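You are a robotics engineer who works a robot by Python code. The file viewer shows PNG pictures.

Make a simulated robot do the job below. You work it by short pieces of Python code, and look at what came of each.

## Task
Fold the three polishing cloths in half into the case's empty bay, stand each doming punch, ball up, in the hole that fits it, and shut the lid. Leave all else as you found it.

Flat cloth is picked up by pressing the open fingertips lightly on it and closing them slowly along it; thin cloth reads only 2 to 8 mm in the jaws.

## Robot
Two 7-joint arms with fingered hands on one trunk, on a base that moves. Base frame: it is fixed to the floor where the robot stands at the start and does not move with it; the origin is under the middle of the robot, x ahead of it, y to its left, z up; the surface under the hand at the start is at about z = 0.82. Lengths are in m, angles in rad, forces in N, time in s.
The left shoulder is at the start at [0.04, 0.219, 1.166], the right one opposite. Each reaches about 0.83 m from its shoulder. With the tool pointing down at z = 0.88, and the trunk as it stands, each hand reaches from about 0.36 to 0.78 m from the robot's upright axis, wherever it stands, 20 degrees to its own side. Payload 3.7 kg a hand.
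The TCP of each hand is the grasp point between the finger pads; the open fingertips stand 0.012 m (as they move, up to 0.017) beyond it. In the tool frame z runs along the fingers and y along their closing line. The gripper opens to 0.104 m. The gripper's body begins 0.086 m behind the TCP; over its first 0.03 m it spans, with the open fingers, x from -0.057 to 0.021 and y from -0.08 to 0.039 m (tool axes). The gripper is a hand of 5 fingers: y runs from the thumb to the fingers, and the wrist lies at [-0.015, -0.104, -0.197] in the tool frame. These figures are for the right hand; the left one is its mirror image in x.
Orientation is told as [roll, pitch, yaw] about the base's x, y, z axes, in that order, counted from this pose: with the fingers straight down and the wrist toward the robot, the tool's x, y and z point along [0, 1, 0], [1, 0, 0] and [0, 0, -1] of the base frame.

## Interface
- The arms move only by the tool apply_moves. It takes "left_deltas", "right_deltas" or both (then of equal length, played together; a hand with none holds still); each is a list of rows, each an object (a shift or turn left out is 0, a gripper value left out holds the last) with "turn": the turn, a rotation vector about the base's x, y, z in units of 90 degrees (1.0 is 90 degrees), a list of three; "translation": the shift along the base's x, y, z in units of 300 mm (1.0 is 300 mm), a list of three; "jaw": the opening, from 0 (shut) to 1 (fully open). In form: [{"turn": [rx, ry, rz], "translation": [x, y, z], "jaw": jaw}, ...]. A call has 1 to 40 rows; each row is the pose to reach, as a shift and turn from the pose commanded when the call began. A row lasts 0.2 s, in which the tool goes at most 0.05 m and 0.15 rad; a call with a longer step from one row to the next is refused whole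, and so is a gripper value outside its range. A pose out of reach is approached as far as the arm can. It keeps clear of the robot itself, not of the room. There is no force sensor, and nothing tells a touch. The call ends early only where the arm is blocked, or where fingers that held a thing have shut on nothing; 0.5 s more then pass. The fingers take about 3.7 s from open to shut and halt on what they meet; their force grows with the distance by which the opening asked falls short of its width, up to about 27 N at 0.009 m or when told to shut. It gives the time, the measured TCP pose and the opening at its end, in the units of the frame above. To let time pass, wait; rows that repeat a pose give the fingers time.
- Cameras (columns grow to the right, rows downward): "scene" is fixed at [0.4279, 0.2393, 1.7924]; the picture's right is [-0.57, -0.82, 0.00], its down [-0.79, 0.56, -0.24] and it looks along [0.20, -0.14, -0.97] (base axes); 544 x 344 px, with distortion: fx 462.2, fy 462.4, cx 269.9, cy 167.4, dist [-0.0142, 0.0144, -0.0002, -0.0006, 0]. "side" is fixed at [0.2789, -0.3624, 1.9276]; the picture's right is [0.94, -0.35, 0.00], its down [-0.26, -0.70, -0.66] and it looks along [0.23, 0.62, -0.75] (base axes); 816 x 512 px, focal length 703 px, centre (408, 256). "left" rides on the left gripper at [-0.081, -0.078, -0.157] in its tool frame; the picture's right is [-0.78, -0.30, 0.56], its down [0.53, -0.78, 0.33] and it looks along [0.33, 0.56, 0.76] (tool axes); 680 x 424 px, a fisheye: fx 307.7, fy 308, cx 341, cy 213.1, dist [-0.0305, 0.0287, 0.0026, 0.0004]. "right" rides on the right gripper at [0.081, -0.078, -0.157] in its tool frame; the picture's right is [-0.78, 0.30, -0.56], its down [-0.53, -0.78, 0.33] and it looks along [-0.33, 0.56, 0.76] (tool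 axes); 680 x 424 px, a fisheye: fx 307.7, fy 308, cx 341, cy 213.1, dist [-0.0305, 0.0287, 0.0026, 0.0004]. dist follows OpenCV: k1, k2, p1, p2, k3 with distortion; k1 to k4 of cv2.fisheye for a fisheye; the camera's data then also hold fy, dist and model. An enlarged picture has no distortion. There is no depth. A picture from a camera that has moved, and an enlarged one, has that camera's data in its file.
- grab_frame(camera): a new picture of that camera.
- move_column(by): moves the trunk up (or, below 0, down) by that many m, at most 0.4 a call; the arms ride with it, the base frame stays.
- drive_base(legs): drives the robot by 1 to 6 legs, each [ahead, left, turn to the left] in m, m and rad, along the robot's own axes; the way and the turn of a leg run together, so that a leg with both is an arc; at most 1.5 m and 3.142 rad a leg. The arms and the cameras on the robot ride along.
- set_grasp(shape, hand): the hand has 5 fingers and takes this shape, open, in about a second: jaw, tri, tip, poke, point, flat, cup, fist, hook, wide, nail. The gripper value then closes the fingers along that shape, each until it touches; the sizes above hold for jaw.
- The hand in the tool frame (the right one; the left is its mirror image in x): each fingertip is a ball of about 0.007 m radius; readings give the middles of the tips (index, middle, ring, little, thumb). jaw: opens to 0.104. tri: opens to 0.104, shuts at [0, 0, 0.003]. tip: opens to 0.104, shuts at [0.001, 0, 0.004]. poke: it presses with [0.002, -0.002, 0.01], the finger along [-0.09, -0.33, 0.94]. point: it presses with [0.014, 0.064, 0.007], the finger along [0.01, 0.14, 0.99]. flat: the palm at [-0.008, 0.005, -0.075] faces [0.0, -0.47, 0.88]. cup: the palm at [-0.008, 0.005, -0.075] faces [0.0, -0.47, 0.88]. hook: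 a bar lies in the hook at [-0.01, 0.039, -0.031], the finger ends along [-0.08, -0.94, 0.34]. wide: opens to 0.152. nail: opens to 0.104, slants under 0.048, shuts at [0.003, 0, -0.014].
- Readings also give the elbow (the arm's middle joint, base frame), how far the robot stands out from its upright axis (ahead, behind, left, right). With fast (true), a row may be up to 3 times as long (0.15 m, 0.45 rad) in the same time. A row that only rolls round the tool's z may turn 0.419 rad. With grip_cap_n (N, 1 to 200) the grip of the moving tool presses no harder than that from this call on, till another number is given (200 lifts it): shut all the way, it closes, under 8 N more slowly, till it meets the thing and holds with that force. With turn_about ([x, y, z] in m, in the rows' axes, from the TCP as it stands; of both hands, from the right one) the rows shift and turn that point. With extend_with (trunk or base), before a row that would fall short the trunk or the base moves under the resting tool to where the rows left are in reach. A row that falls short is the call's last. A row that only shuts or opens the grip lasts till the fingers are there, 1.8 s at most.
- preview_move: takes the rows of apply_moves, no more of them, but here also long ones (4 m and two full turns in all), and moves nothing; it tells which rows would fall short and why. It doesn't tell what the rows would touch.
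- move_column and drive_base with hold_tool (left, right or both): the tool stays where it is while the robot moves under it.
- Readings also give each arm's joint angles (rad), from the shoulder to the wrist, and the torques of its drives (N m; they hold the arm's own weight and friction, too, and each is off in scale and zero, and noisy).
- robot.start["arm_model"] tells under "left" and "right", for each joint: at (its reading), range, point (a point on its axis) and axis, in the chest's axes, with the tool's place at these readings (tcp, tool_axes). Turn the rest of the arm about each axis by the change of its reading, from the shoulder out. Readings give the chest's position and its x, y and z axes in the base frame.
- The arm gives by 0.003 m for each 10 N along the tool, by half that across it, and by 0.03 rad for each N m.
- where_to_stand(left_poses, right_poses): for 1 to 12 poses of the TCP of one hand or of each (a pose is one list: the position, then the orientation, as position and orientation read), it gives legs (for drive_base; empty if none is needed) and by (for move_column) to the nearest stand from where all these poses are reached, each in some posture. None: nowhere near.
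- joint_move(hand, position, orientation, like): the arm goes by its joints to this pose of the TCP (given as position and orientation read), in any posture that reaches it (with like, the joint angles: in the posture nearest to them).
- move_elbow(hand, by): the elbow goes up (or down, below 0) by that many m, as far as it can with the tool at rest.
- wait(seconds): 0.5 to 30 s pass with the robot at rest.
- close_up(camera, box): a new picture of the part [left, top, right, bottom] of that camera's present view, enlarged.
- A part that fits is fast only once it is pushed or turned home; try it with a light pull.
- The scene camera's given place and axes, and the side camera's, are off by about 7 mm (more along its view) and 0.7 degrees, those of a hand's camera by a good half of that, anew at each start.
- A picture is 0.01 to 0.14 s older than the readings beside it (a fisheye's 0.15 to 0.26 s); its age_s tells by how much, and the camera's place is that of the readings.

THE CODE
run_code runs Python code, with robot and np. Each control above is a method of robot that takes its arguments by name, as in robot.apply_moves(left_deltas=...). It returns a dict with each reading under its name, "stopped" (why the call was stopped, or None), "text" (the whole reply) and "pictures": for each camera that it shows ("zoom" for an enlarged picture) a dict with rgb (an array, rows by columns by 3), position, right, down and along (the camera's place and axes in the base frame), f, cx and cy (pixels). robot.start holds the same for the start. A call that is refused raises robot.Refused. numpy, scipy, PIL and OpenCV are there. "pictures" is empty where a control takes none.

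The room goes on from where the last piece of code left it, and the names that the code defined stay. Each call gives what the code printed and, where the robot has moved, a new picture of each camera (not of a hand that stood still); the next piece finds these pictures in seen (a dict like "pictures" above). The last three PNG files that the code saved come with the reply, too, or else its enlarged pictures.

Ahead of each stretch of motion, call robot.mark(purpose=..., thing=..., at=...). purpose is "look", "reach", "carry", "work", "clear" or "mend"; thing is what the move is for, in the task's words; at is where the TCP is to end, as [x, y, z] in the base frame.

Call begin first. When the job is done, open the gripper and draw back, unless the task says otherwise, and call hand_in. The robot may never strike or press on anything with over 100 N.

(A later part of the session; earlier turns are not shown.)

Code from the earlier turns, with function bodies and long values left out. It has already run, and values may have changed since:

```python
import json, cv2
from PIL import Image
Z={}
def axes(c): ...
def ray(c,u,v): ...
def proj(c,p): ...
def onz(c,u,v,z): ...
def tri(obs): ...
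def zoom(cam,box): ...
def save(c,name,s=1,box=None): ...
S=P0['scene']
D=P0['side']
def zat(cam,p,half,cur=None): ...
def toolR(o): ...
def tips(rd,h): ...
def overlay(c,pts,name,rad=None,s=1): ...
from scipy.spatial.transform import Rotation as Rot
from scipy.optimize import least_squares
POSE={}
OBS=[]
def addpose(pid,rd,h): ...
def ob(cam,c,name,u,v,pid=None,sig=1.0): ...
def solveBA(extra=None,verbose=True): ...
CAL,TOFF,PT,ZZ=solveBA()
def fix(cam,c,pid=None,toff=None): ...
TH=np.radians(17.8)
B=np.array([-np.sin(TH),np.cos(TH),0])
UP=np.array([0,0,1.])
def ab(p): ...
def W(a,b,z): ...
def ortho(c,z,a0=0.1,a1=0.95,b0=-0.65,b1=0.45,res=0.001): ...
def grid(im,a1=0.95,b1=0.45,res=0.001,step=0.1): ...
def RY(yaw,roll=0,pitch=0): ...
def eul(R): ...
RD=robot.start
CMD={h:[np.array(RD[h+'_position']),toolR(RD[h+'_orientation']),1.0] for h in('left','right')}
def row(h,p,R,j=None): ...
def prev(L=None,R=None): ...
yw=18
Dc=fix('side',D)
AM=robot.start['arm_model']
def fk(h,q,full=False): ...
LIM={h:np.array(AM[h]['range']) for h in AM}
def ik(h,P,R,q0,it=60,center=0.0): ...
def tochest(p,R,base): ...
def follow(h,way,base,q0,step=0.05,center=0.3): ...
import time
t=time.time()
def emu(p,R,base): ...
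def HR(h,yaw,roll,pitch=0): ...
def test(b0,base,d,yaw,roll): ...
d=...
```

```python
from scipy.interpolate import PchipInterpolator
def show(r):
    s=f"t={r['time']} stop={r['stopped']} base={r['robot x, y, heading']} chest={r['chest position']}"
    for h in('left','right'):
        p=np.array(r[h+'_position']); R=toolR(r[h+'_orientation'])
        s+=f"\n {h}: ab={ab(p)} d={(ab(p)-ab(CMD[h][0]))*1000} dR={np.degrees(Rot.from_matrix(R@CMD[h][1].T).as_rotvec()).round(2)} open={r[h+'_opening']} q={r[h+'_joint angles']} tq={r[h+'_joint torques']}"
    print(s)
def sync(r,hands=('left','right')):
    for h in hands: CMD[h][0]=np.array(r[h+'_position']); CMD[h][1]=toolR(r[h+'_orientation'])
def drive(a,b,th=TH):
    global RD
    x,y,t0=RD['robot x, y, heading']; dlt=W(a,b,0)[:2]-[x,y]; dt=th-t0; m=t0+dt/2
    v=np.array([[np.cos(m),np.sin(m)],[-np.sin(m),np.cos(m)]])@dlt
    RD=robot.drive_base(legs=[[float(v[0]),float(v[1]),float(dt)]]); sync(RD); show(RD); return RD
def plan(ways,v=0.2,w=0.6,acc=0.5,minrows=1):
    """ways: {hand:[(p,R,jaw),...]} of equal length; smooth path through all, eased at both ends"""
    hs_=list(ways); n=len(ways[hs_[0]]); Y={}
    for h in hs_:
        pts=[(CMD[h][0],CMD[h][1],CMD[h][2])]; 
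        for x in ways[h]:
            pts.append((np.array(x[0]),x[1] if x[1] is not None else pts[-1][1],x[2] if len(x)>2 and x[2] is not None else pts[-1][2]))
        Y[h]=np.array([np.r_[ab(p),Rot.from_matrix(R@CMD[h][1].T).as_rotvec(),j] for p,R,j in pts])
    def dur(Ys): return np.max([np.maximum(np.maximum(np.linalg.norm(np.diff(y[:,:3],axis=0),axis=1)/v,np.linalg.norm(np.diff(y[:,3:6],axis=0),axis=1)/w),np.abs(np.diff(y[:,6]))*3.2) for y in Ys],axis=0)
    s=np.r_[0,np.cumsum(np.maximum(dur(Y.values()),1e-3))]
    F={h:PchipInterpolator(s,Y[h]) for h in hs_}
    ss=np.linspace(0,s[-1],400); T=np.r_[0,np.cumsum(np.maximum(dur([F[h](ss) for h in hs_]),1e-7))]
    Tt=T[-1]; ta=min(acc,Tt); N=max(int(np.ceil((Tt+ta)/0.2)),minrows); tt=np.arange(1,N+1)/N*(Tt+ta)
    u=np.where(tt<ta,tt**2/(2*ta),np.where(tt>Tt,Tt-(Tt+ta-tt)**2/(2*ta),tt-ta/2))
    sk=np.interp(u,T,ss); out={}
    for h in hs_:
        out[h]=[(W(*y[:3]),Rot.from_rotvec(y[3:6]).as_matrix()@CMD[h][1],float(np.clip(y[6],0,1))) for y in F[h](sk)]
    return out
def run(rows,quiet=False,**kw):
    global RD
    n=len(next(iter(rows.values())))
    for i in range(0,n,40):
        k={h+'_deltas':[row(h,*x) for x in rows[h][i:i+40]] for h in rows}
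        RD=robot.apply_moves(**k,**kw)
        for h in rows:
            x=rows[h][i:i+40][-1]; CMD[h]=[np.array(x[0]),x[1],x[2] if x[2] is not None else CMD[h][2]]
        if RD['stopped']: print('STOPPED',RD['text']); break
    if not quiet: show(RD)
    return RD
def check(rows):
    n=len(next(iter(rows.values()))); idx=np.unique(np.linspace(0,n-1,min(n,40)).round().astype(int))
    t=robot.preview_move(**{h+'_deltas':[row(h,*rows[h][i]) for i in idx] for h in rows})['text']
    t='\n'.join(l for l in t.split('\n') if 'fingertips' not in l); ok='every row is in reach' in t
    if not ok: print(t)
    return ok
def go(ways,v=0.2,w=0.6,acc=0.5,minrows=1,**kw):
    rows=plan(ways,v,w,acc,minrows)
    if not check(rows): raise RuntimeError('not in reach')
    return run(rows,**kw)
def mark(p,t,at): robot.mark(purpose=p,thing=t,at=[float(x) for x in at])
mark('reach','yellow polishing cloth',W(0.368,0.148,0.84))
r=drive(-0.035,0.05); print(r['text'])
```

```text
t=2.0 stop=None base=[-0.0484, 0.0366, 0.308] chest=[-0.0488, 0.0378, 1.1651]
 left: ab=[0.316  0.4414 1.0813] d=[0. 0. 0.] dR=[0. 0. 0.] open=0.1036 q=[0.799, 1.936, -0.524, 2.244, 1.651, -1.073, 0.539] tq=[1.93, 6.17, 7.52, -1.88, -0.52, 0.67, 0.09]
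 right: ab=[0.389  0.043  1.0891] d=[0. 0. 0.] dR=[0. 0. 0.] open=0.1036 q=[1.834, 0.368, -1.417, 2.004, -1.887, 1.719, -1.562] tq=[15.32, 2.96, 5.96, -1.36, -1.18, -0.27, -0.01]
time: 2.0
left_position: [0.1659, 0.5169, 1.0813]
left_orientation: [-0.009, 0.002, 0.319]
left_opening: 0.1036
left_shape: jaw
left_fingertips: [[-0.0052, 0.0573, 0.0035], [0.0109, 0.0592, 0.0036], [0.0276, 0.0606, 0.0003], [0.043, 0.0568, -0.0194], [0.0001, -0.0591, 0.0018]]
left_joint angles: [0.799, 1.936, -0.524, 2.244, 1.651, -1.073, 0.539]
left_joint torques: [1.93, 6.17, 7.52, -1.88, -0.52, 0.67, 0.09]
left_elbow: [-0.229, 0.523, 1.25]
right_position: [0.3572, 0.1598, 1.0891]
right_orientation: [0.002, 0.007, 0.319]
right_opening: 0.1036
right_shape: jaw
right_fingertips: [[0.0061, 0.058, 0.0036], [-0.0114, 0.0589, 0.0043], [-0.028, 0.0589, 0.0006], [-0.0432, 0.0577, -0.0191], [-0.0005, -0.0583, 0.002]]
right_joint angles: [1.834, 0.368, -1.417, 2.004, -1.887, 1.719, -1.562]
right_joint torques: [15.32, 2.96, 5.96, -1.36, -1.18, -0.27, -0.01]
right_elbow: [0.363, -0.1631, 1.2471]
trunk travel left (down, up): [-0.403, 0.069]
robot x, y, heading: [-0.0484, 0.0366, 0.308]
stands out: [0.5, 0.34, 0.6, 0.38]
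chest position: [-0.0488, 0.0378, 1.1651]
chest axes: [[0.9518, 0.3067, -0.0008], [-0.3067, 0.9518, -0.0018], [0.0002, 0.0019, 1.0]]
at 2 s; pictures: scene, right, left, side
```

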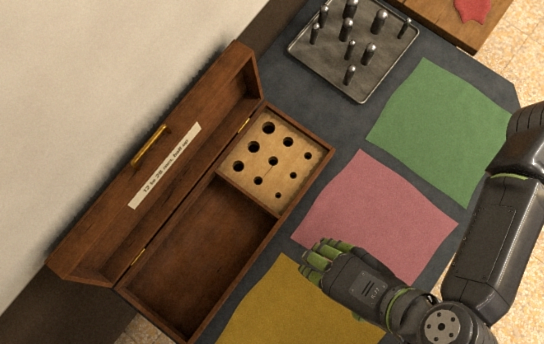

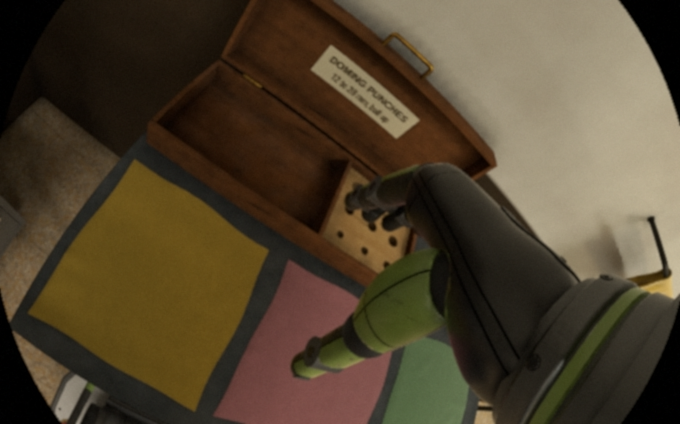

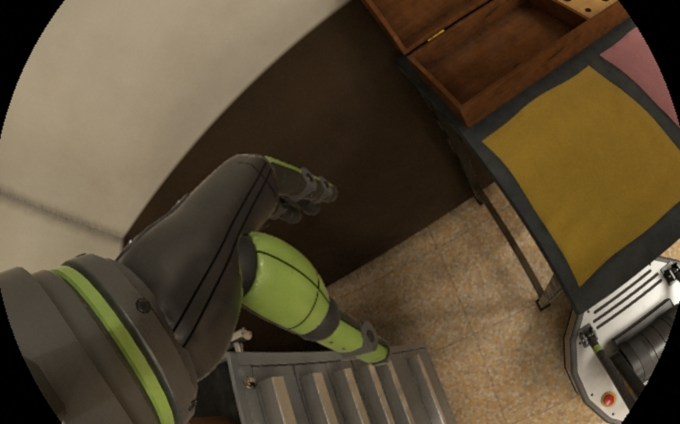

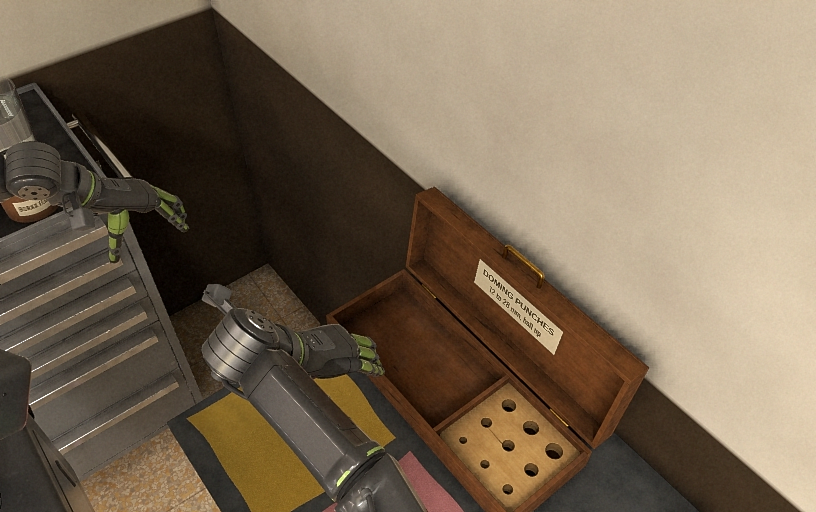

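```python
def clothmask(rgb,col):
    f=cv2.GaussianBlur(rgb,(0,0),1.0).astype(float); r,g,b=f[...,0],f[...,1],f[...,2]
    s={'y':(r+g)/2-b-0.5*np.abs(r-g),'p':r-g,'g':g-(r+b)/2}[col]
    return s
CEN={'y':W(0.368,0.148,0.8225),'p':W(0.37,-0.129,0.8225),'g':W(0.369,-0.407,0.8225)}
def snap(h,pid):
    addpose(pid,RD,h); return robot.grab_frame(camera=h)['pictures'][h]
def zoomat(cam,c,pid,p,half):
    "c: raw picture; returns raw zoom about world point p"
    u,v=proj(fix(cam,c,pid),p); H,Wd=c['rgb'].shape[:2]
    if not(3<=u<Wd-3 and 3<=v<H-3): return None
    l=int(np.clip(u-half,0,Wd-2*half)); t=int(np.clip(v-half,0,H-2*half))
    return zoom(cam,[l,t,l+2*half,t+2*half])
def tile(z,uv,label,sz=160,extra=None):
    im=cv2.copyMakeBorder(z['rgb'],sz,sz,sz,sz,cv2.BORDER_CONSTANT); u,v=int(round(uv[0])),int(round(uv[1]))
    u=int(np.clip(u,0,z['rgb'].shape[1])); v=int(np.clip(v,0,z['rgb'].shape[0]))
    t=im[v+sz//2:v+sz//2+sz,u+sz//2:u+sz//2+sz].copy()
    cv2.drawMarker(t,(sz//2,sz//2),(0,255,255),cv2.MARKER_CROSS,9,1); cv2.putText(t,label,(2,12),0,0.45,(255,255,255),1); return t
def montage(ts,name,n=6):
    if not ts: return
    while len(ts)%n: ts=ts+[np.zeros_like(ts[0])]
    Image.fromarray(np.vstack([np.hstack(ts[i:i+n]) for i in range(0,len(ts),n)])).save(name)
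def findcorner(cam,c,pid,n):
    z=zoomat(cam,c,pid,PT[n],55)
    if z is None: return None
    zf=fix(cam,z,pid); p=PT[n]; uv=proj(zf,p); dirv=(p-CEN[n[0]]); dirv/=np.linalg.norm(dirv)
    s=clothmask(z['rgb'],n[0]); H,Wd=s.shape
    ui=proj(zf,p-dirv*0.015); uo=proj(zf,p+dirv*0.010)
    if not all(3<q[0]<Wd-3 and 3<q[1]<H-3 for q in(ui,uo)): return None
    si=s[int(ui[1]),int(ui[0])]; so=s[int(uo[1]),int(uo[0])]
    if si-so<8: return None
    m=(s>(si+so)/2).astype('u1'); _,lab=cv2.connectedComponents(m); m=lab==lab[int(ui[1]),int(ui[0])]
    yy,xx=np.nonzero(m); rad=np.linalg.norm(proj(zf,p+np.cross(dirv,UP)*0.012)-uv); k=np.hypot(xx-uv[0],yy-uv[1])<rad
    if not k.any(): return None
    xx,yy=xx[k],yy[k]
    Jm=np.array([proj(zf,p+dirv*0.001)-uv,proj(zf,p+np.cross(dirv,UP)*0.001)-uv]).T; g=np.linalg.inv(Jm)[0]
    sc=xx*g[0]+yy*g[1]; i=np.argsort(-sc)[:3]; q=np.array([xx[i].mean(),yy[i].mean()])+Jm[:,0]/np.linalg.norm(Jm[:,0])*1.5
    return z,q,uv
def gather(h,pid,names,c=None):
    if c is None: c=snap(h,pid) if h in('left','right') else robot.grab_frame(camera=h)['pictures'][h]
    out=[]
    for n in names:
        f=findcorner(h,c,pid,n)
        if f: out.append((h,pid,n,f[0],f[1],f[2]))
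    return out
def accept(G,skip=()):
    for h,pid,n,z,q,uv in G:
        if (pid or h,n) not in skip: ob(h,z,n,*q,pid,sig=2)
def showG(G,name='a.png'):
    montage([tile(z,q,f'{pid or h} {n} {(q-uv).round(0)}') for h,pid,n,z,q,uv in G],name)
PT['p_nr']=W(0.237,-0.247,0.8225); PT['g_nl']=W(0.238,-0.281,0.8225); PT['g_fr']=W(0.4964,-0.5279,0.8225)
ALLC=['y_fl','y_fr','y_nl','y_nr','p_fl','p_fr','p_nl','p_nr','g_fl','g_fr','g_nl','g_nr']
G=gather('right','r1',ALLC)+gather('left','l1',ALLC)+gather('scene',None,ALLC)+gather('side',None,ALLC)
showG(G)
DD,YW,RL=0.085,10,7
def both(a,b,z,j=None,dd=None,pitch=0,yw=None,rl=None,skew=0):
    dd=DD if dd is None else dd; yw=YW if yw is None else yw; rl=RL if rl is None else rl
    return {'left':(W(a+skew,b+dd,z),HR('left',yw,rl,pitch),j),'right':(W(a-skew,b-dd,z),HR('right',yw,rl,pitch),j)}
def seq(*ws): return {h:[w[h] for w in ws] for h in ws[0]}
mark('reach','yellow polishing cloth',W(0.368,0.148,0.87))
w1=both(0.375,0.15,0.95,0.68,dd=0.105)
go(seq(w1,both(0.368,0.148,0.868,0.55)))
print(RD['left_fingertips'],RD['right_fingertips'])
```

```text
t=5.4 stop=None base=[-0.0484, 0.0366, 0.308] chest=[-0.0473, 0.0371, 1.1662]
 left: ab=[0.367  0.2323 0.8693] d=[-1.0084 -0.6656  1.3   ] dR=[ 0.19 -0.03  0.28] open=0.0572 q=[0.452, 0.955, -0.688, 2.309, 0.649, -1.314, 0.881] tq=[8.55, 4.62, 6.35, 1.85, -0.61, 0.63, 0.06]
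 right: ab=[0.3671 0.0624 0.8691] d=[-0.8639 -0.6469  1.1   ] dR=[ 0.07 -0.28 -0.24] open=0.0564 q=[1.36, 0.429, -1.735, 2.121, -2.532, 1.377, -1.443] tq=[15.54, 2.23, 5.88, 1.79, -1.13, -0.23, -0.01]
[[-0.006, 0.0353, 0.0038], [0.0114, 0.0355, 0.0043], [0.0263, 0.0375, -0.0005], [0.0434, 0.0379, -0.0122], [0.0004, -0.036, 0.0025]] [[0.0062, 0.0356, 0.0044], [-0.0112, 0.0351, 0.0034], [-0.0263, 0.0368, 0.0006], [-0.0428, 0.0388, -0.0121], [0.0004, -0.036, 0.0026]]
at 5 s; pictures: scene, right, left, side, a.png
```

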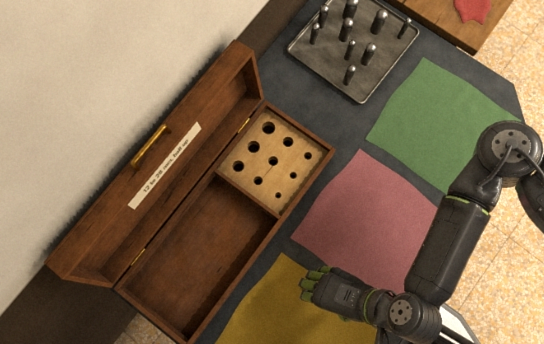

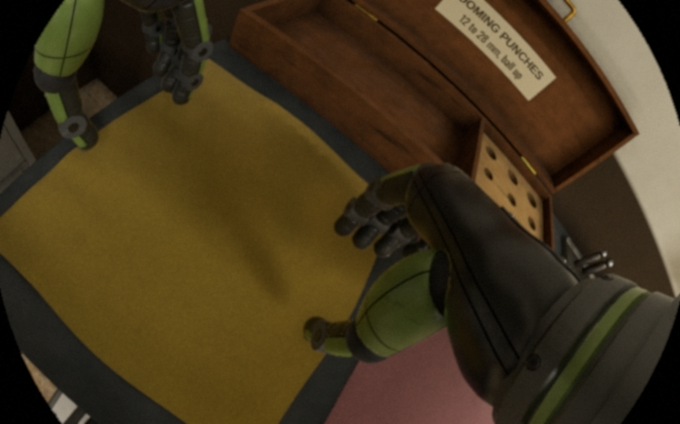

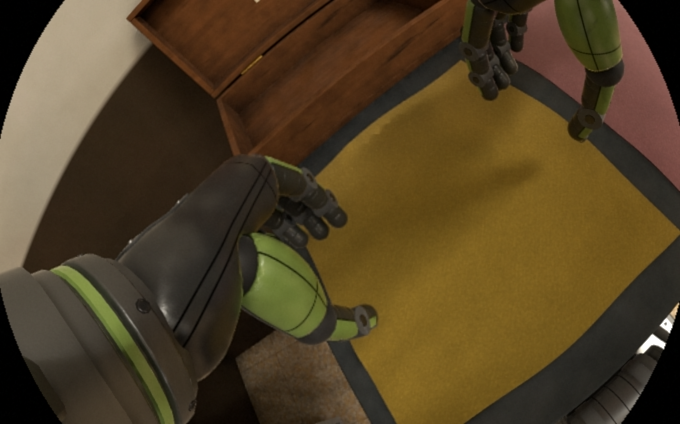

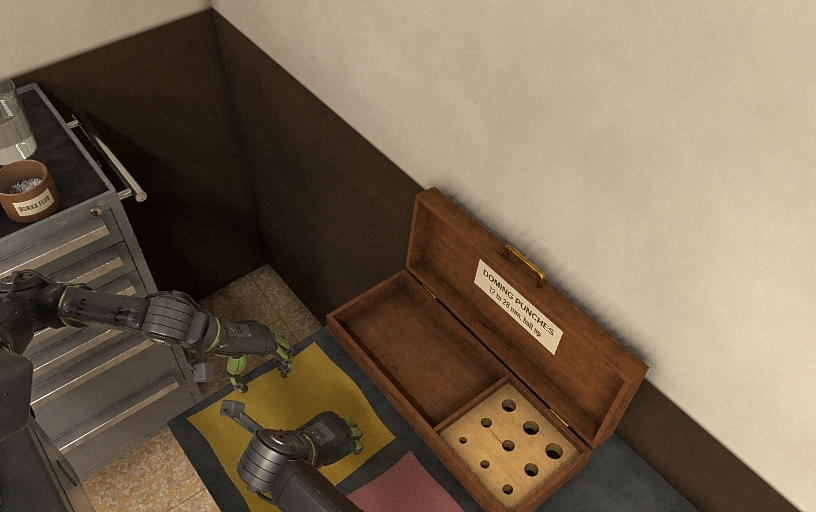

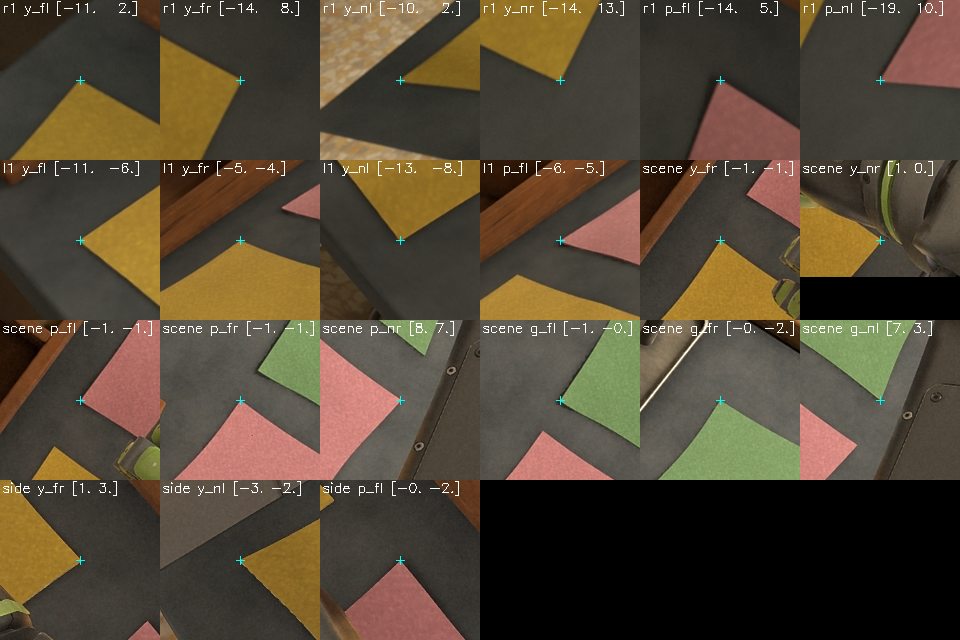

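```python
accept(G)
TABLE=ALLC
cr=snap('right','r2'); cl=snap('left','l2')
G=gather('right','r2',['y_fl'],cr)+gather('left','l2',['y_nr'],cl)+gather('side',None,['y_fl'])+gather('scene',None,['p_nl'])
showG(G,'d.png')
Z['a']=zoom('right',[20,0,250,180]); Z['b']=zoom('left',[420,0,650,180]); Z['c']=zoom('right',[270,180,450,380]); Z['d']=zoom('left',[240,170,420,370]); Z['e']=zoom('side',[200,320,400,480])
def ovl(cam,z,pid,pts,rad=0.007):
    overlay(fix(cam,z,pid),pts,'t.png',rad); return np.array(Image.open('t.png'))
save(np.hstack([ovl('right',Z['a'],'r2',tips(RD,'left')),ovl('left',Z['b'],'l2',tips(RD,'right'))]),'a.png')
save(np.hstack([ovl('right',Z['c'],'r2',tips(RD,'right')),ovl('left',Z['d'],'l2',tips(RD,'left'))]),'b.png')
```

```text
at 5 s; pictures: a.png, t.png, b.png
```

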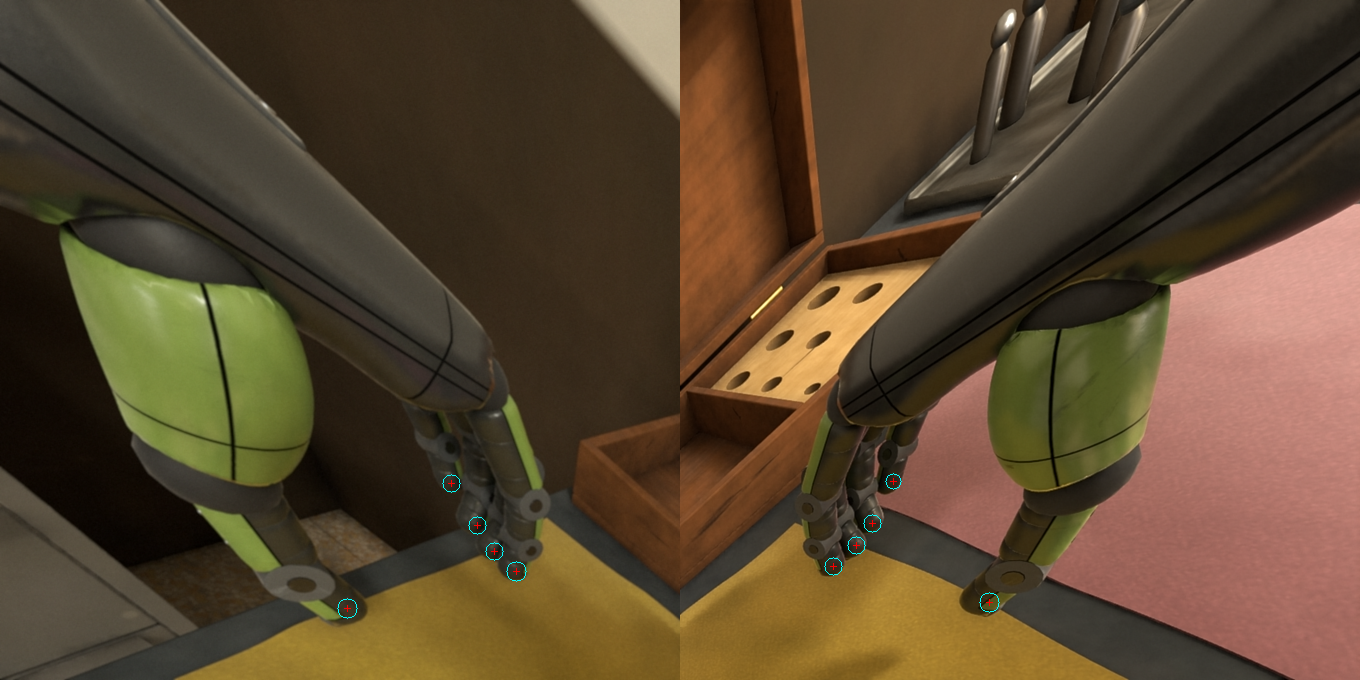

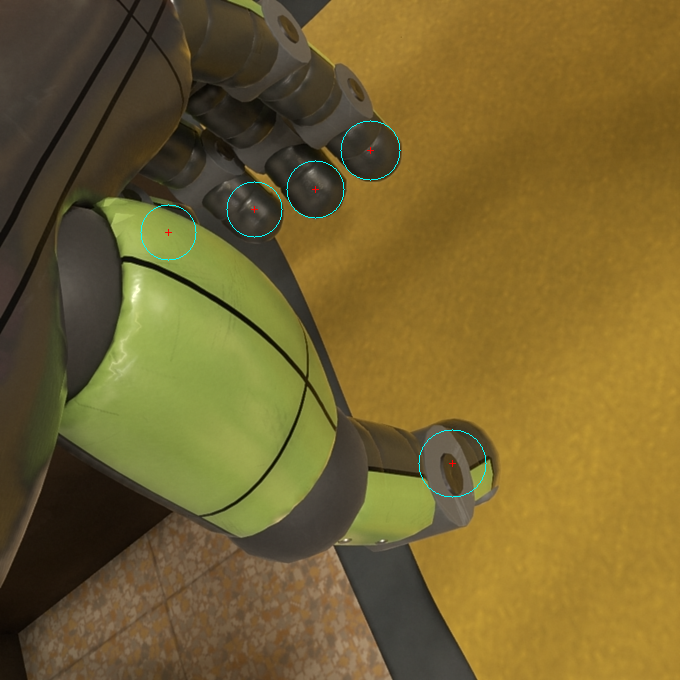

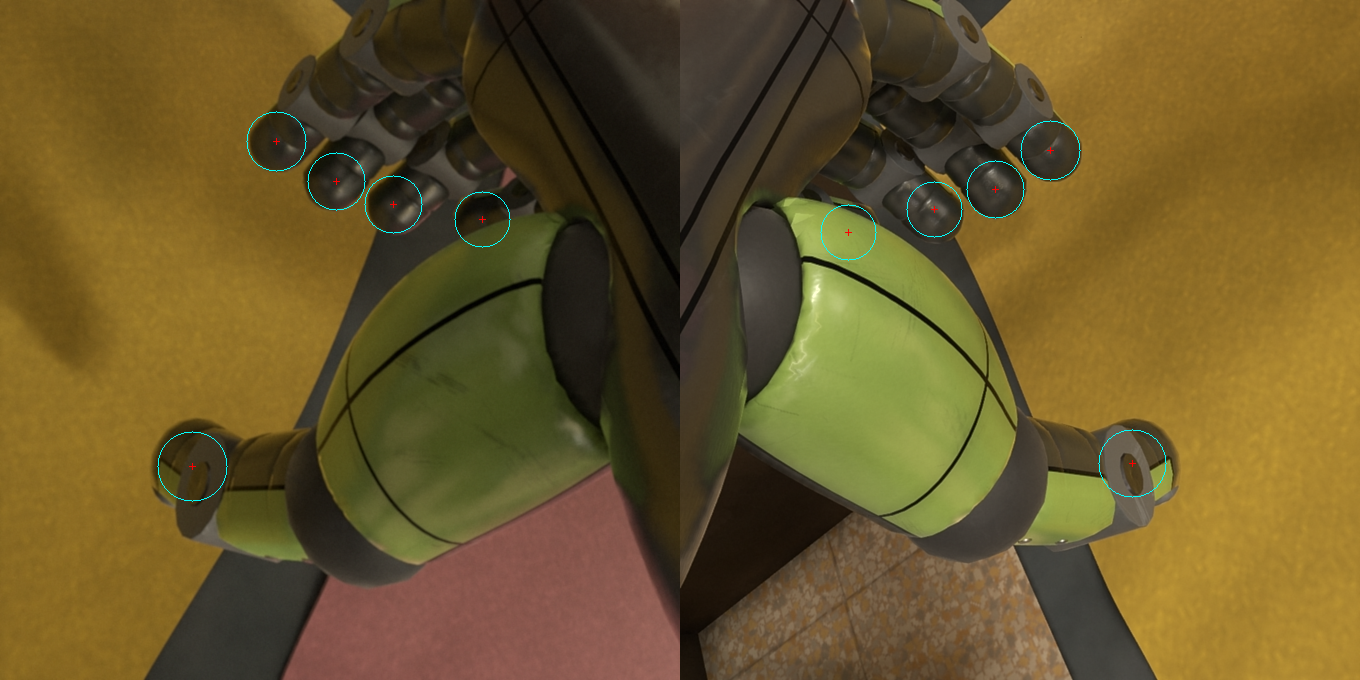

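```python
accept(G)
for f,uv in {0:(275,142),1:(334,182),2:(392,207)}.items(): ob('right',Z['c'],f'tip:r2:{f}',*uv,'r2',2)
ob('right',Z['c'],'tip:r2:4',193,462,'r2',4)
for f,uv in {0:(370,151),1:(316,190),2:(256,213)}.items(): ob('left',Z['d'],f'tip:l2:{f}',*uv,'l2',2)
ob('left',Z['d'],'tip:l2:4',458,462,'l2',4)
for f,uv in {0:(516,569),4:(350,607),3:(448,478)}.items(): ob('right',Z['a'],f'tip:l2:{f}',*uv,'r2',2)
for f,uv in {0:(151,564),4:(299,599),3:(210,483)}.items(): ob('left',Z['b'],f'tip:r2:{f}',*uv,'l2',2)
for n,uv in dict(h0=(143.5,297.5),h3=(187.5,293),h1=(100,340),h4=(138.5,340),h2=(58,381),h5=(92,384.5)).items(): ob('left',Z['b'],n,*uv,'l2',1)
CH={'r0':0.0,'l0':0.0}
def addpose(pid,rd,h):
    POSE[pid]=(h,np.array(rd[h+'_position']),toolR(rd[h+'_orientation']),np.array(rd[h+'_joint angles']),np.array(rd[h+'_fingertips'])); CH[pid]=rd['robot x, y, heading'][2]
for k in('r1','l1','r2','l2'): CH[k]=0.308
def jac(h,q,th):
    p,r,pts,axs=fk(h,q,True); Rz=Rot.from_euler('z',th).as_matrix()
    return np.vstack([Rz@np.cross(axs,p-pts).T,Rz@axs.T])
def solveBA(verbose=True,extra=None):
    global DQ,COV
    names=sorted({o[2] for o in OBS if not o[2].startswith('tip:')}); pids=sorted({o[1] for o in OBS if o[1]}|{o[2].split(':')[1] for o in OBS if o[2].startswith('tip:')})
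    cams=['scene','side','left','right']; ni={n:i for i,n in enumerate(names)}; pi={n:i for i,n in enumerate(pids)}
    o0=38+6*len(pids); x0=np.zeros(o0+3*len(names)+2)
    for n in names:
        if n in PT: x0[o0+3*ni[n]:o0+3*ni[n]+3]=PT[n]; continue
        M0=np.zeros((3,3)); b=np.zeros(3)
        for o in OBS:
            if o[2]==n: M=np.eye(3)-np.outer(o[4],o[4]); M0+=M; b+=M@o[3]
        M0[2,2]+=1e-4; b[2]+=1e-4*0.84; x0[o0+3*ni[n]:o0+3*ni[n]+3]=np.linalg.solve(M0,b)
    x0[-2:]=[0.822,0.855]; x0[:24]=np.concatenate([CAL[c] for c in cams])
    Js=np.array([jac(POSE[p][0],POSE[p][3],CH[p]) for p in pids]); hi=np.array([0 if POSE[p][0]=='left' else 1 for p in pids])
    PP=np.array([POSE[p][1] for p in pids]+[np.zeros(3)]); PR=np.array([POSE[p][2] for p in pids]+[np.eye(3)])
    k=np.array([cams.index(o[0]) for o in OBS]); j=np.array([pi[o[1]] if o[1] else len(pids) for o in OBS])
    ol=np.einsum('nji,nj->ni',PR[j],np.array([o[3] for o in OBS])-PP[j]); dl=np.einsum('nji,nj->ni',PR[j],np.array([o[4] for o in OBS])); sg=np.array([o[5] for o in OBS])
    ist=np.array([o[2].startswith('tip:') for o in OBS]); tj=np.array([pi[o[2].split(':')[1]] if t else 0 for o,t in zip(OBS,ist)])
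    tl=np.array([POSE[o[2].split(':')[1]][4][int(o[2].split(':')[2])] if t else np.zeros(3) for o,t in zip(OBS,ist)]); xi=np.array([0 if t else ni[o[2]] for o,t in zip(OBS,ist)])
    tb=[ni[n] for n in TABLE if n in ni]; hb=[ni[f'h{i}'] for i in range(9)]
    def unpack(x):
        C=x[:24].reshape(4,6); dq=x[24:38].reshape(2,7); T0=x[38:o0].reshape(-1,6); X=x[o0:-2].reshape(-1,3)
        return C,dq,T0,T0+np.einsum('nij,nj->ni',Js,dq[hi]),X
    def res(x,parts=False):
        C,dq,T0,T,X=unpack(x); T=np.vstack([T,np.zeros(6)])
        CR=Rot.from_rotvec(C[:,3:]).as_matrix(); RR=Rot.from_rotvec(T[:,3:]).as_matrix()@PR; pp=PP+T[:,:3]
        o2=pp[j]+np.einsum('nij,nj->ni',RR[j],ol+C[k,:3]); d2=np.einsum('nij,nj->ni',RR[j]@CR[k],dl)
        Xp=np.where(ist[:,None],pp[tj]+np.einsum('nij,nj->ni',RR[tj],tl),X[xi])
        e=Xp-o2; e/=np.linalg.norm(e,axis=1)[:,None]; r=(e-d2)/sg[:,None]
        if parts: return r
        pr=[(C/np.array([[.006]*3+[.009]*3]*2+[[.003]*3+[.005]*3]*2)).ravel(),dq.ravel()/0.004,(T0/np.array([.0008]*3+[.0015]*3)).ravel(),(X[tb,2]-x[-2])/0.0005,(X[hb,2]-x[-1])/0.0002,[(x[-2]-0.822)/0.008],(X[:,2]-0.85)/1.0]
        if extra: pr.append(extra(x,{n:X[ni[n]] for n in names},{n:T[pi[n]] for n in pids}))
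        return np.concatenate([r.ravel()]+pr)
    s=least_squares(res,x0,loss='soft_l1',f_scale=2,x_scale=0.01,max_nfev=40)
    x=s.x; C,dq,T0,T,X=unpack(x); DQ={'left':dq[0],'right':dq[1]}; COV=np.linalg.inv(s.jac.T@s.jac)
    if verbose:
        print('cost',round(s.cost,1),'n',len(OBS),'table,plate',x[-2:],np.sqrt(np.diag(COV))[-2:])
        for kk in range(4): print(cams[kk],C[kk])
        print('dq',dq)
        for jj in range(len(pids)): print(pids[jj],ab(T[jj,:3])*1000,T[jj,3:],'res',T0[jj,:3]*1000)
        for o,r in zip(OBS,res(x,True)):
            if np.linalg.norm(r)>3.5: print('bad',o[:3],np.linalg.norm(r).round(1))
    PT.update({n:X[ni[n]] for n in names})
    return dict(zip(cams,C)),{n:T[pi[n]] for n in pids},x[-2:]
OBS[:]=[o for o in OBS if not o[2].startswith('cb_')]
CAL,TOFF,ZZ=solveBA()
for n in ALLC+['c_nl','c_nr','c_fl','c_fr','h0','h8']: print(n,ab(PT[n]))
for h,p in(('left','l2'),('right','r2')): print(h,np.array([ab(t) for t in tips(RD,h)+TOFF[p][:3]]))
```

```text
cost 55.5 n 170 table,plate [0.8202 0.8532] [0.002  0.0022]
scene [ 0.0036 -0.0005  0.0004 -0.0106  0.0016 -0.0091]
side [ 0.0021  0.0062 -0.0066  0.0004 -0.0038 -0.0005]
left [ 0.0019 -0.003  -0.0021  0.0064  0.0053  0.0078]
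right [-0.0001  0.004   0.0012 -0.0027 -0.0012 -0.0024]
dq [[ 0.003   0.0017 -0.0033  0.007  -0.0037 -0.0015 -0.0017]
 [ 0.0008  0.0025 -0.0021 -0.0003 -0.0026  0.0016  0.0005]]
l0 [-2.2386  0.3896 -1.1603] [ 0.0071  0.0022 -0.0044] res [-0.7666  0.2559 -0.1417]
l1 [-1.5516 -0.3885 -1.0255] [ 0.0061  0.004  -0.005 ] res [-0.1151  0.1464 -0.0044]
l2 [-0.2117 -1.1983  1.6526] [ 0.0057 -0.0047 -0.0073] res [ 0.6763 -0.3311  0.2031]
r0 [ 0.7973 -1.8556 -0.0293] [-0.0018 -0.0026 -0.0054] res [ 0.0877  0.0268 -0.0706]
r1 [ 1.4934 -1.6167  0.0018] [-0.001  -0.0033 -0.0046] res [ 0.2679  0.0201 -0.0399]
r2 [ 0.834  -1.8312 -0.1924] [-0.0021 -0.0036 -0.0034] res [-0.2692 -0.2129  0.1686]
y_fl [0.4943 0.2748 0.8201]
y_fr [0.4941 0.0253 0.82  ]
y_nl [0.2328 0.2779 0.8203]
y_nr [0.233  0.0283 0.8202]
p_fl [ 0.4981 -0.0094  0.8203]
p_fr [ 0.4894 -0.2583  0.8201]
p_nl [0.2369 0.0029 0.8201]
p_nr [ 0.2282 -0.2466  0.8202]
g_fl [ 0.492  -0.2841  0.8202]
g_fr [ 0.4949 -0.5311  0.8202]
g_nl [ 0.2309 -0.2824  0.8202]
g_nr [ 0.2343 -0.5311  0.8202]
c_nl [0.533  0.2778 0.8746]
c_nr [ 0.5296 -0.2059  0.8762]
c_fl [0.7121 0.2779 0.8705]
c_fr [ 0.7104 -0.2094  0.8685]
h0 [ 0.6717 -0.1674  0.8532]
h8 [ 0.5681 -0.0614  0.8533]
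left [[0.4005 0.2189 0.8679]
 [0.4036 0.2358 0.8654]
 [0.4082 0.2506 0.8684]
 [0.4116 0.2686 0.878 ]
 [0.3313 0.2373 0.8684]]
right [[0.4019 0.0731 0.8655]
 [0.4044 0.0559 0.8644]
 [0.4087 0.0411 0.8653]
 [0.4136 0.0238 0.8759]
 [0.3324 0.0551 0.8662]]
at 5 s; pictures: none, as the robot has not moved
```

```python
mark('reach','yellow polishing cloth',W(0.367,0.149,0.829))
ways={'left':[(W(0.3672,0.2345,0.868-0.0410),HR('left',YW,RL),0.55)],'right':[(W(0.3665,0.0645,0.868-0.0390),HR('right',YW,RL),0.55)]}
go(ways,v=0.05)
print(RD['left_fingertips'],RD['right_fingertips'])
zoom('right',[20,20,250,200]); zoom('left',[420,20,650,200]);
```

```text
t=7.5 stop=None base=[-0.0484, 0.0366, 0.308] chest=[-0.0483, 0.0367, 1.1661]
 left: ab=[0.3664 0.2335 0.8289] d=[-0.7902 -1.0336  1.9   ] dR=[ 0.32 -0.13  0.28] open=0.0572 q=[0.365, 0.941, -0.723, 2.246, 0.548, -1.208, 0.871] tq=[7.42, 4.61, 5.33, 1.55, -0.38, 0.43, -0.08]
 right: ab=[0.3665 0.0631 0.8329] d=[ 0.0272 -1.4263  3.9   ] dR=[ 0.08 -0.41  0.1 ] open=0.0568 q=[1.292, 0.422, -1.789, 2.07, -2.63, 1.323, -1.429] tq=[13.16, 1.93, 4.52, 1.6, -0.23, -0.31, -0.02]
[[-0.006, 0.0353, 0.0038], [0.0114, 0.0355, 0.0043], [0.0263, 0.0375, -0.0005], [0.0434, 0.0379, -0.0122], [-0.0002, -0.037, 0.0029]] [[0.0062, 0.0356, 0.0044], [-0.0113, 0.035, 0.0026], [-0.0263, 0.0368, 0.0006], [-0.0428, 0.0388, -0.0121], [0.0004, -0.036, 0.0026]]
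at 7 s; pictures: scene, right, left, side, 088_zoom.png, 089_zoom.png
```

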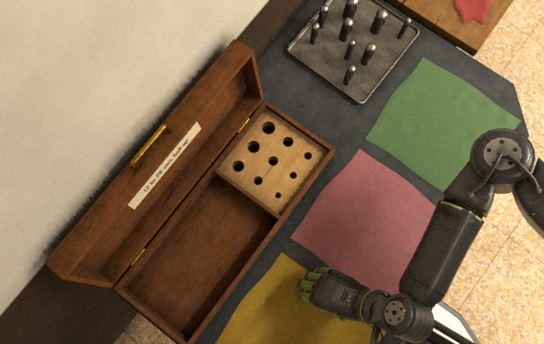

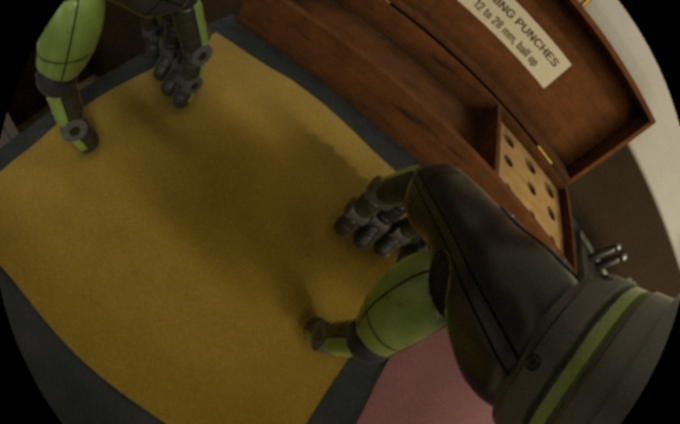

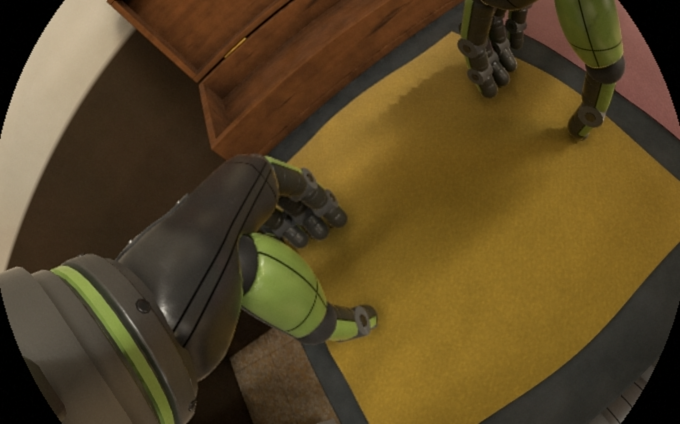

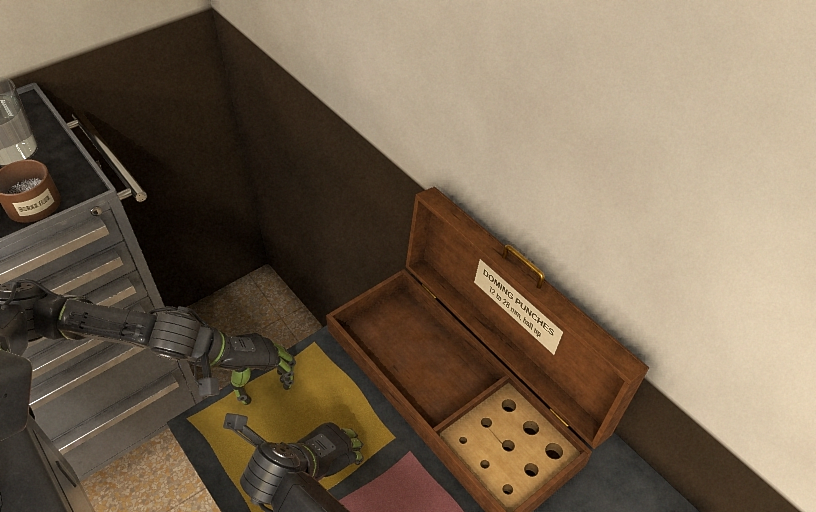

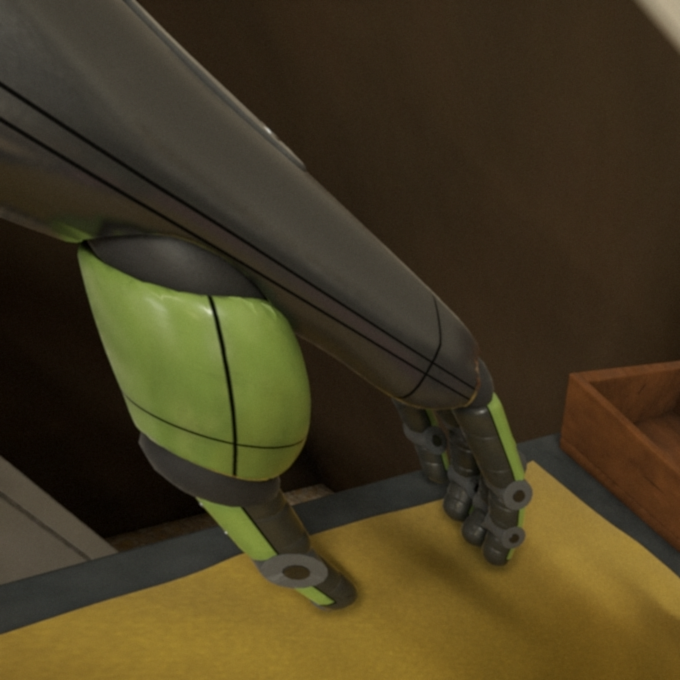

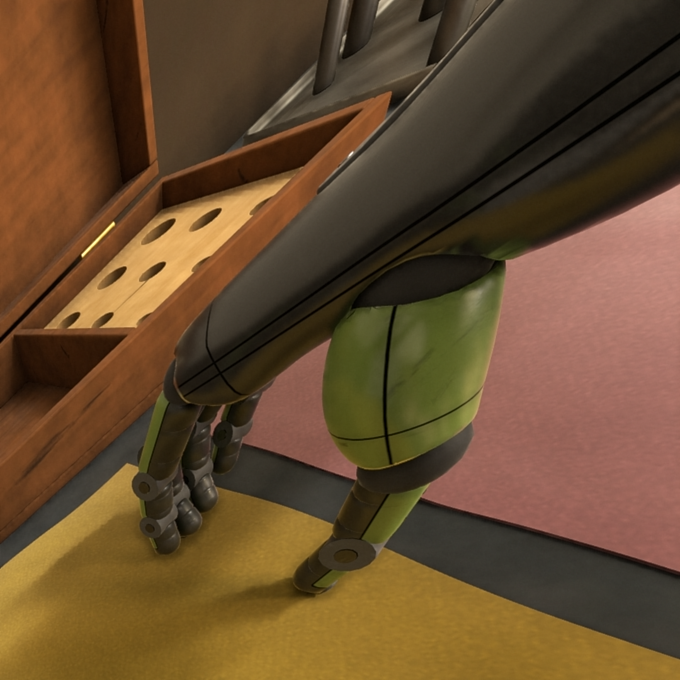

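```python
def pinch(dzl=0,dzr=0,n=12,**kw):
    rows={}
    for h,dz in(('left',dzl),('right',dzr)):
        p,R,j=CMD[h]; rows[h]=[(p+UP*dz*min(1,(i+1)/2),R,max(0,j*(1-(i+1)/n))) for i in range(n)]+[(p+UP*dz,R,0)]
    return run(rows,**kw)
mark('work','yellow polishing cloth',W(0.367,0.149,0.829))
pinch(-0.001,0.0005)
print(RD['left_fingertips'],RD['right_fingertips'])
zoom('right',[20,20,250,200]); zoom('left',[420,20,650,200]); zoom('side',[170,320,410,512]);
```

```text
STOPPED time: 9.0
left_position: [0.2772, 0.3343, 0.8291]
left_orientation: [-0.117, -0.003, 0.141]
left_opening: 0.0468
left_shape: jaw
left_fingertips: [[-0.006, 0.0313, 0.0038], [0.0113, 0.0304, 0.0036], [0.0269, 0.0308, -0.0004], [0.0429, 0.0329, -0.0115], [-0.0002, -0.0304, 0.0026]]
left_joint angles: [0.365, 0.942, -0.723, 2.248, 0.548, -1.21, 0.873]
left_joint torques: [7.67, 5.17, 5.78, 1.64, -0.5, 0.44, 0.01]
left_elbow: [-0.0737, 0.519, 0.9879]
right_position: [0.3313, 0.1728, 0.8335]
right_orientation: [0.12, -0.012, 0.488]
right_opening: 0.0464
right_shape: jaw
right_fingertips: [[0.006, 0.0315, 0.0043], [-0.0116, 0.0312, 0.0036], [-0.027, 0.0305, 0.0002], [-0.0428, 0.0326, -0.0114], [-0.0001, -0.0314, 0.0033]]
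right_joint angles: [1.293, 0.422, -1.789, 2.068, -2.635, 1.325, -1.429]
right_joint torques: [14.13, 1.31, 4.91, 3.05, -0.1, -0.31, -0.03]
right_elbow: [0.362, -0.1801, 1.0812]
left joints allow a turn about the tool's z of: [3.84, -0.873]
right joints allow a turn about the tool's z of: [5.236, -1.222]
trunk travel left (down, up): [-0.404, 0.068]
robot x, y, heading: [-0.0484, 0.0366, 0.308]
stands out: [0.47, 0.34, 0.54, 0.4]
chest position: [-0.0479, 0.037, 1.1661]
chest axes: [[0.9518, 0.3068, -0.0014], [-0.3068, 0.9518, -0.0009], [0.001, 0.0013, 1.0]]
stopped in row 2 (left hand): the held thing left the tool; the commanded pose is now the measured one
t=9.0 stop=stopped in row 2 (left hand): the held thing left the tool; the commanded pose is now the measured one base=[-0.0484, 0.0366, 0.308] chest=[-0.0479, 0.037, 1.1661]
 left: ab=[0.3661 0.2336 0.8291] d=[-1.0758 -0.9419  3.1   ] dR=[ 0.32 -0.13  0.28] open=0.0468 q=[0.365, 0.942, -0.723, 2.248, 0.548, -1.21, 0.873] tq=[7.67, 5.17, 5.78, 1.64, -0.5, 0.44, 0.01]
 right: ab=[0.3683 0.0633 0.8335] d=[ 1.7646 -1.2489  4.    ] dR=[ 0.21 -0.67  0.16] open=0.0464 q=[1.293, 0.422, -1.789, 2.068, -2.635, 1.325, -1.429] tq=[14.13, 1.31, 4.91, 3.05, -0.1, -0.31, -0.03]
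[[-0.006, 0.0313, 0.0038], [0.0113, 0.0304, 0.0036], [0.0269, 0.0308, -0.0004], [0.0429, 0.0329, -0.0115], [-0.0002, -0.0304, 0.0026]] [[0.006, 0.0315, 0.0043], [-0.0116, 0.0312, 0.0036], [-0.027, 0.0305, 0.0002], [-0.0428, 0.0326, -0.0114], [-0.0001, -0.0314, 0.0033]]
at 9 s; pictures: scene, right, left, side, 092_zoom.png, 093_zoom.png, 094_zoom.png
```

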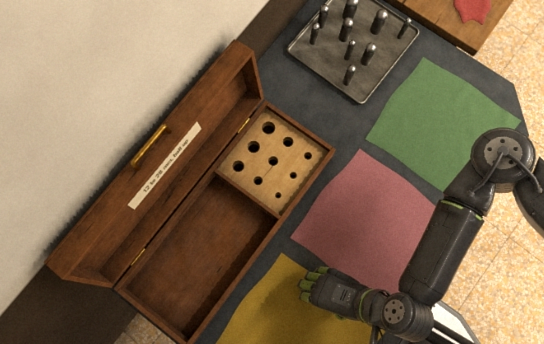

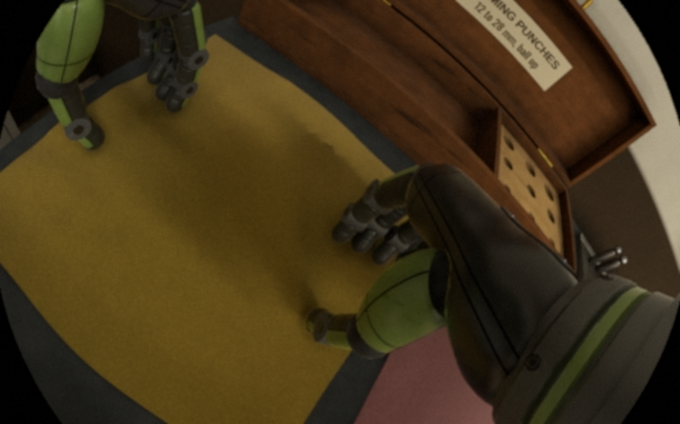

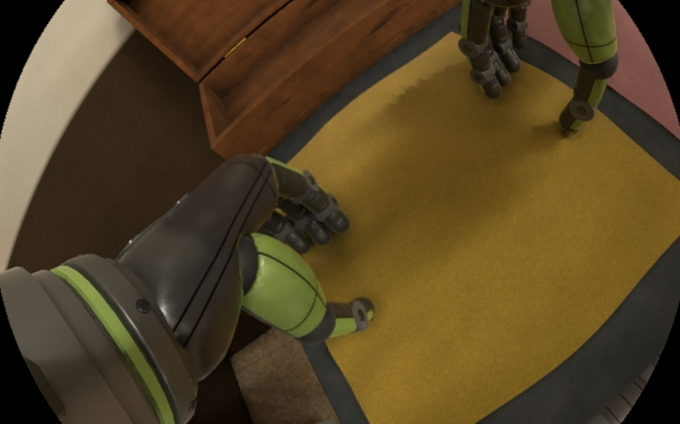

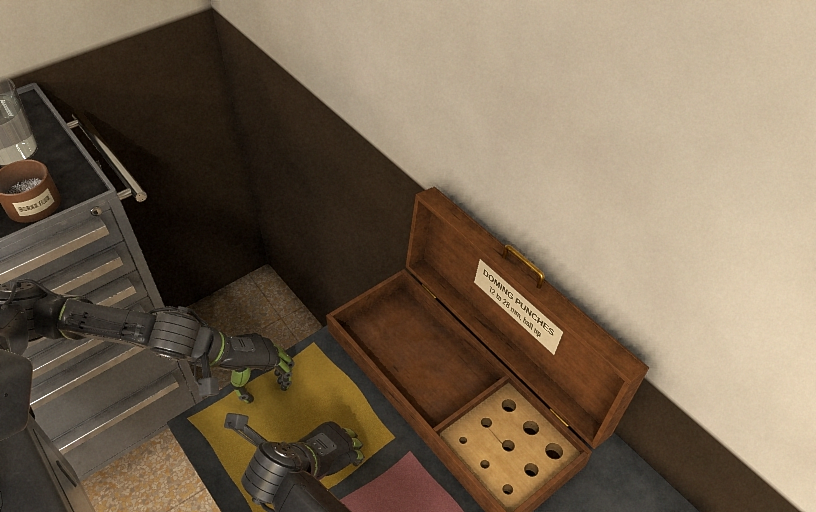

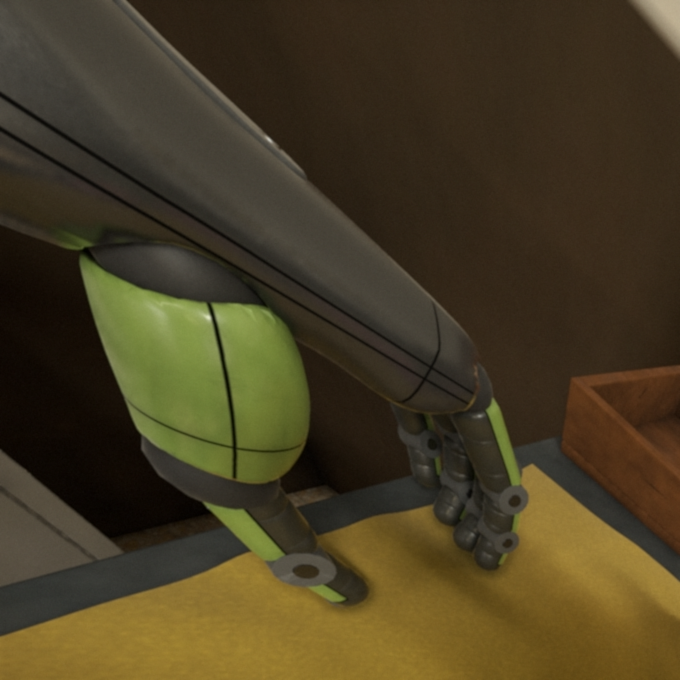

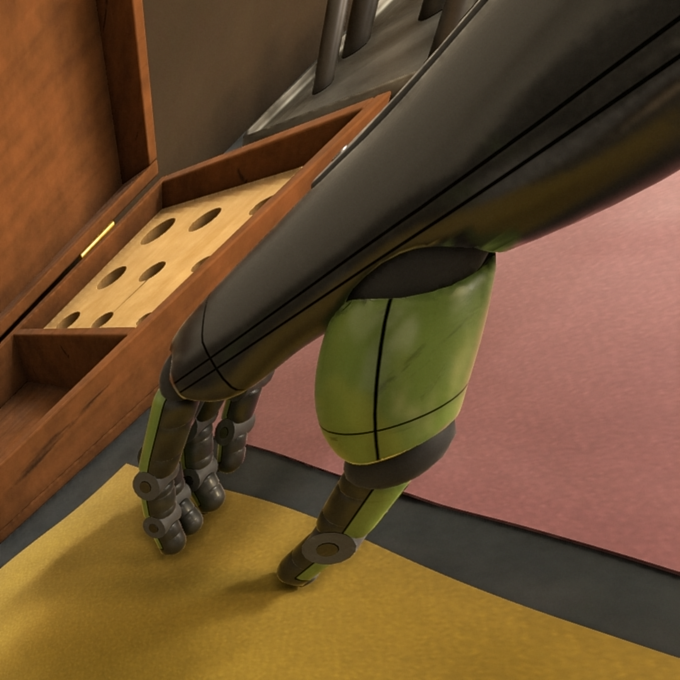

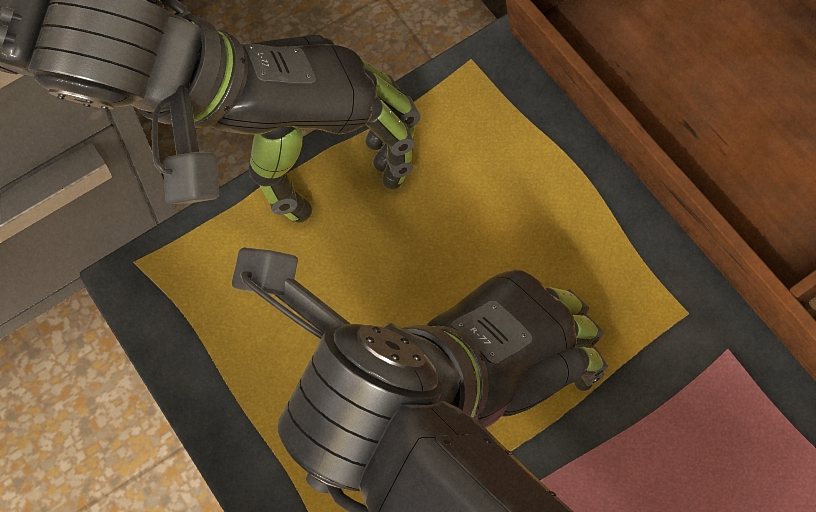

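```python
def corners(cams,names,z=0.8202,tag='tmp'):
    for cam in cams:
        pid=None
        if cam in('left','right'):
            pid=tag+cam[0]; c=snap(cam,pid); TOFF[pid]=jac(cam,POSE[pid][3],CH[pid])@DQ[cam]
        else: c=robot.grab_frame(camera=cam)['pictures'][cam]
        for g in gather(cam,pid,names,c):
            p=onz(fix(cam,g[3],pid),*g[4],z); print(cam,g[2],ab(p),'moved',(ab(p)-ab(PT[g[2]]))*1000)
corners(['side','scene','left','right'],['y_fl','y_fr','y_nl','y_nr'])
save(zoom('left',[500,60,660,220]),'a.png')
```

```text
side y_fl [0.493  0.2753 0.8202] moved [-1.3197  0.5299  0.0628]
side y_fr [0.4937 0.0254 0.8202] moved [-0.4495  0.074   0.1814]
side y_nl [0.2329 0.2781 0.8202] moved [ 0.1946  0.2483 -0.0546]
scene y_fr [0.4944 0.0257 0.8202] moved [0.3287 0.4644 0.1814]
scene y_nr [0.236  0.0391 0.8202] moved [ 3.012  10.8161  0.0458]
left y_fl [0.4923 0.286  0.8202] moved [-1.9613 11.1566  0.0628]
left y_fr [0.4913 0.0138 0.8202] moved [ -2.7815 -11.4382   0.1814]
right y_fl [0.4918 0.2748 0.8202] moved [-2.4819 -0.0119  0.0628]
right y_fr [0.4947 0.0291 0.8202] moved [0.5851 3.8149 0.1814]
at 9 s; pictures: a.png
```

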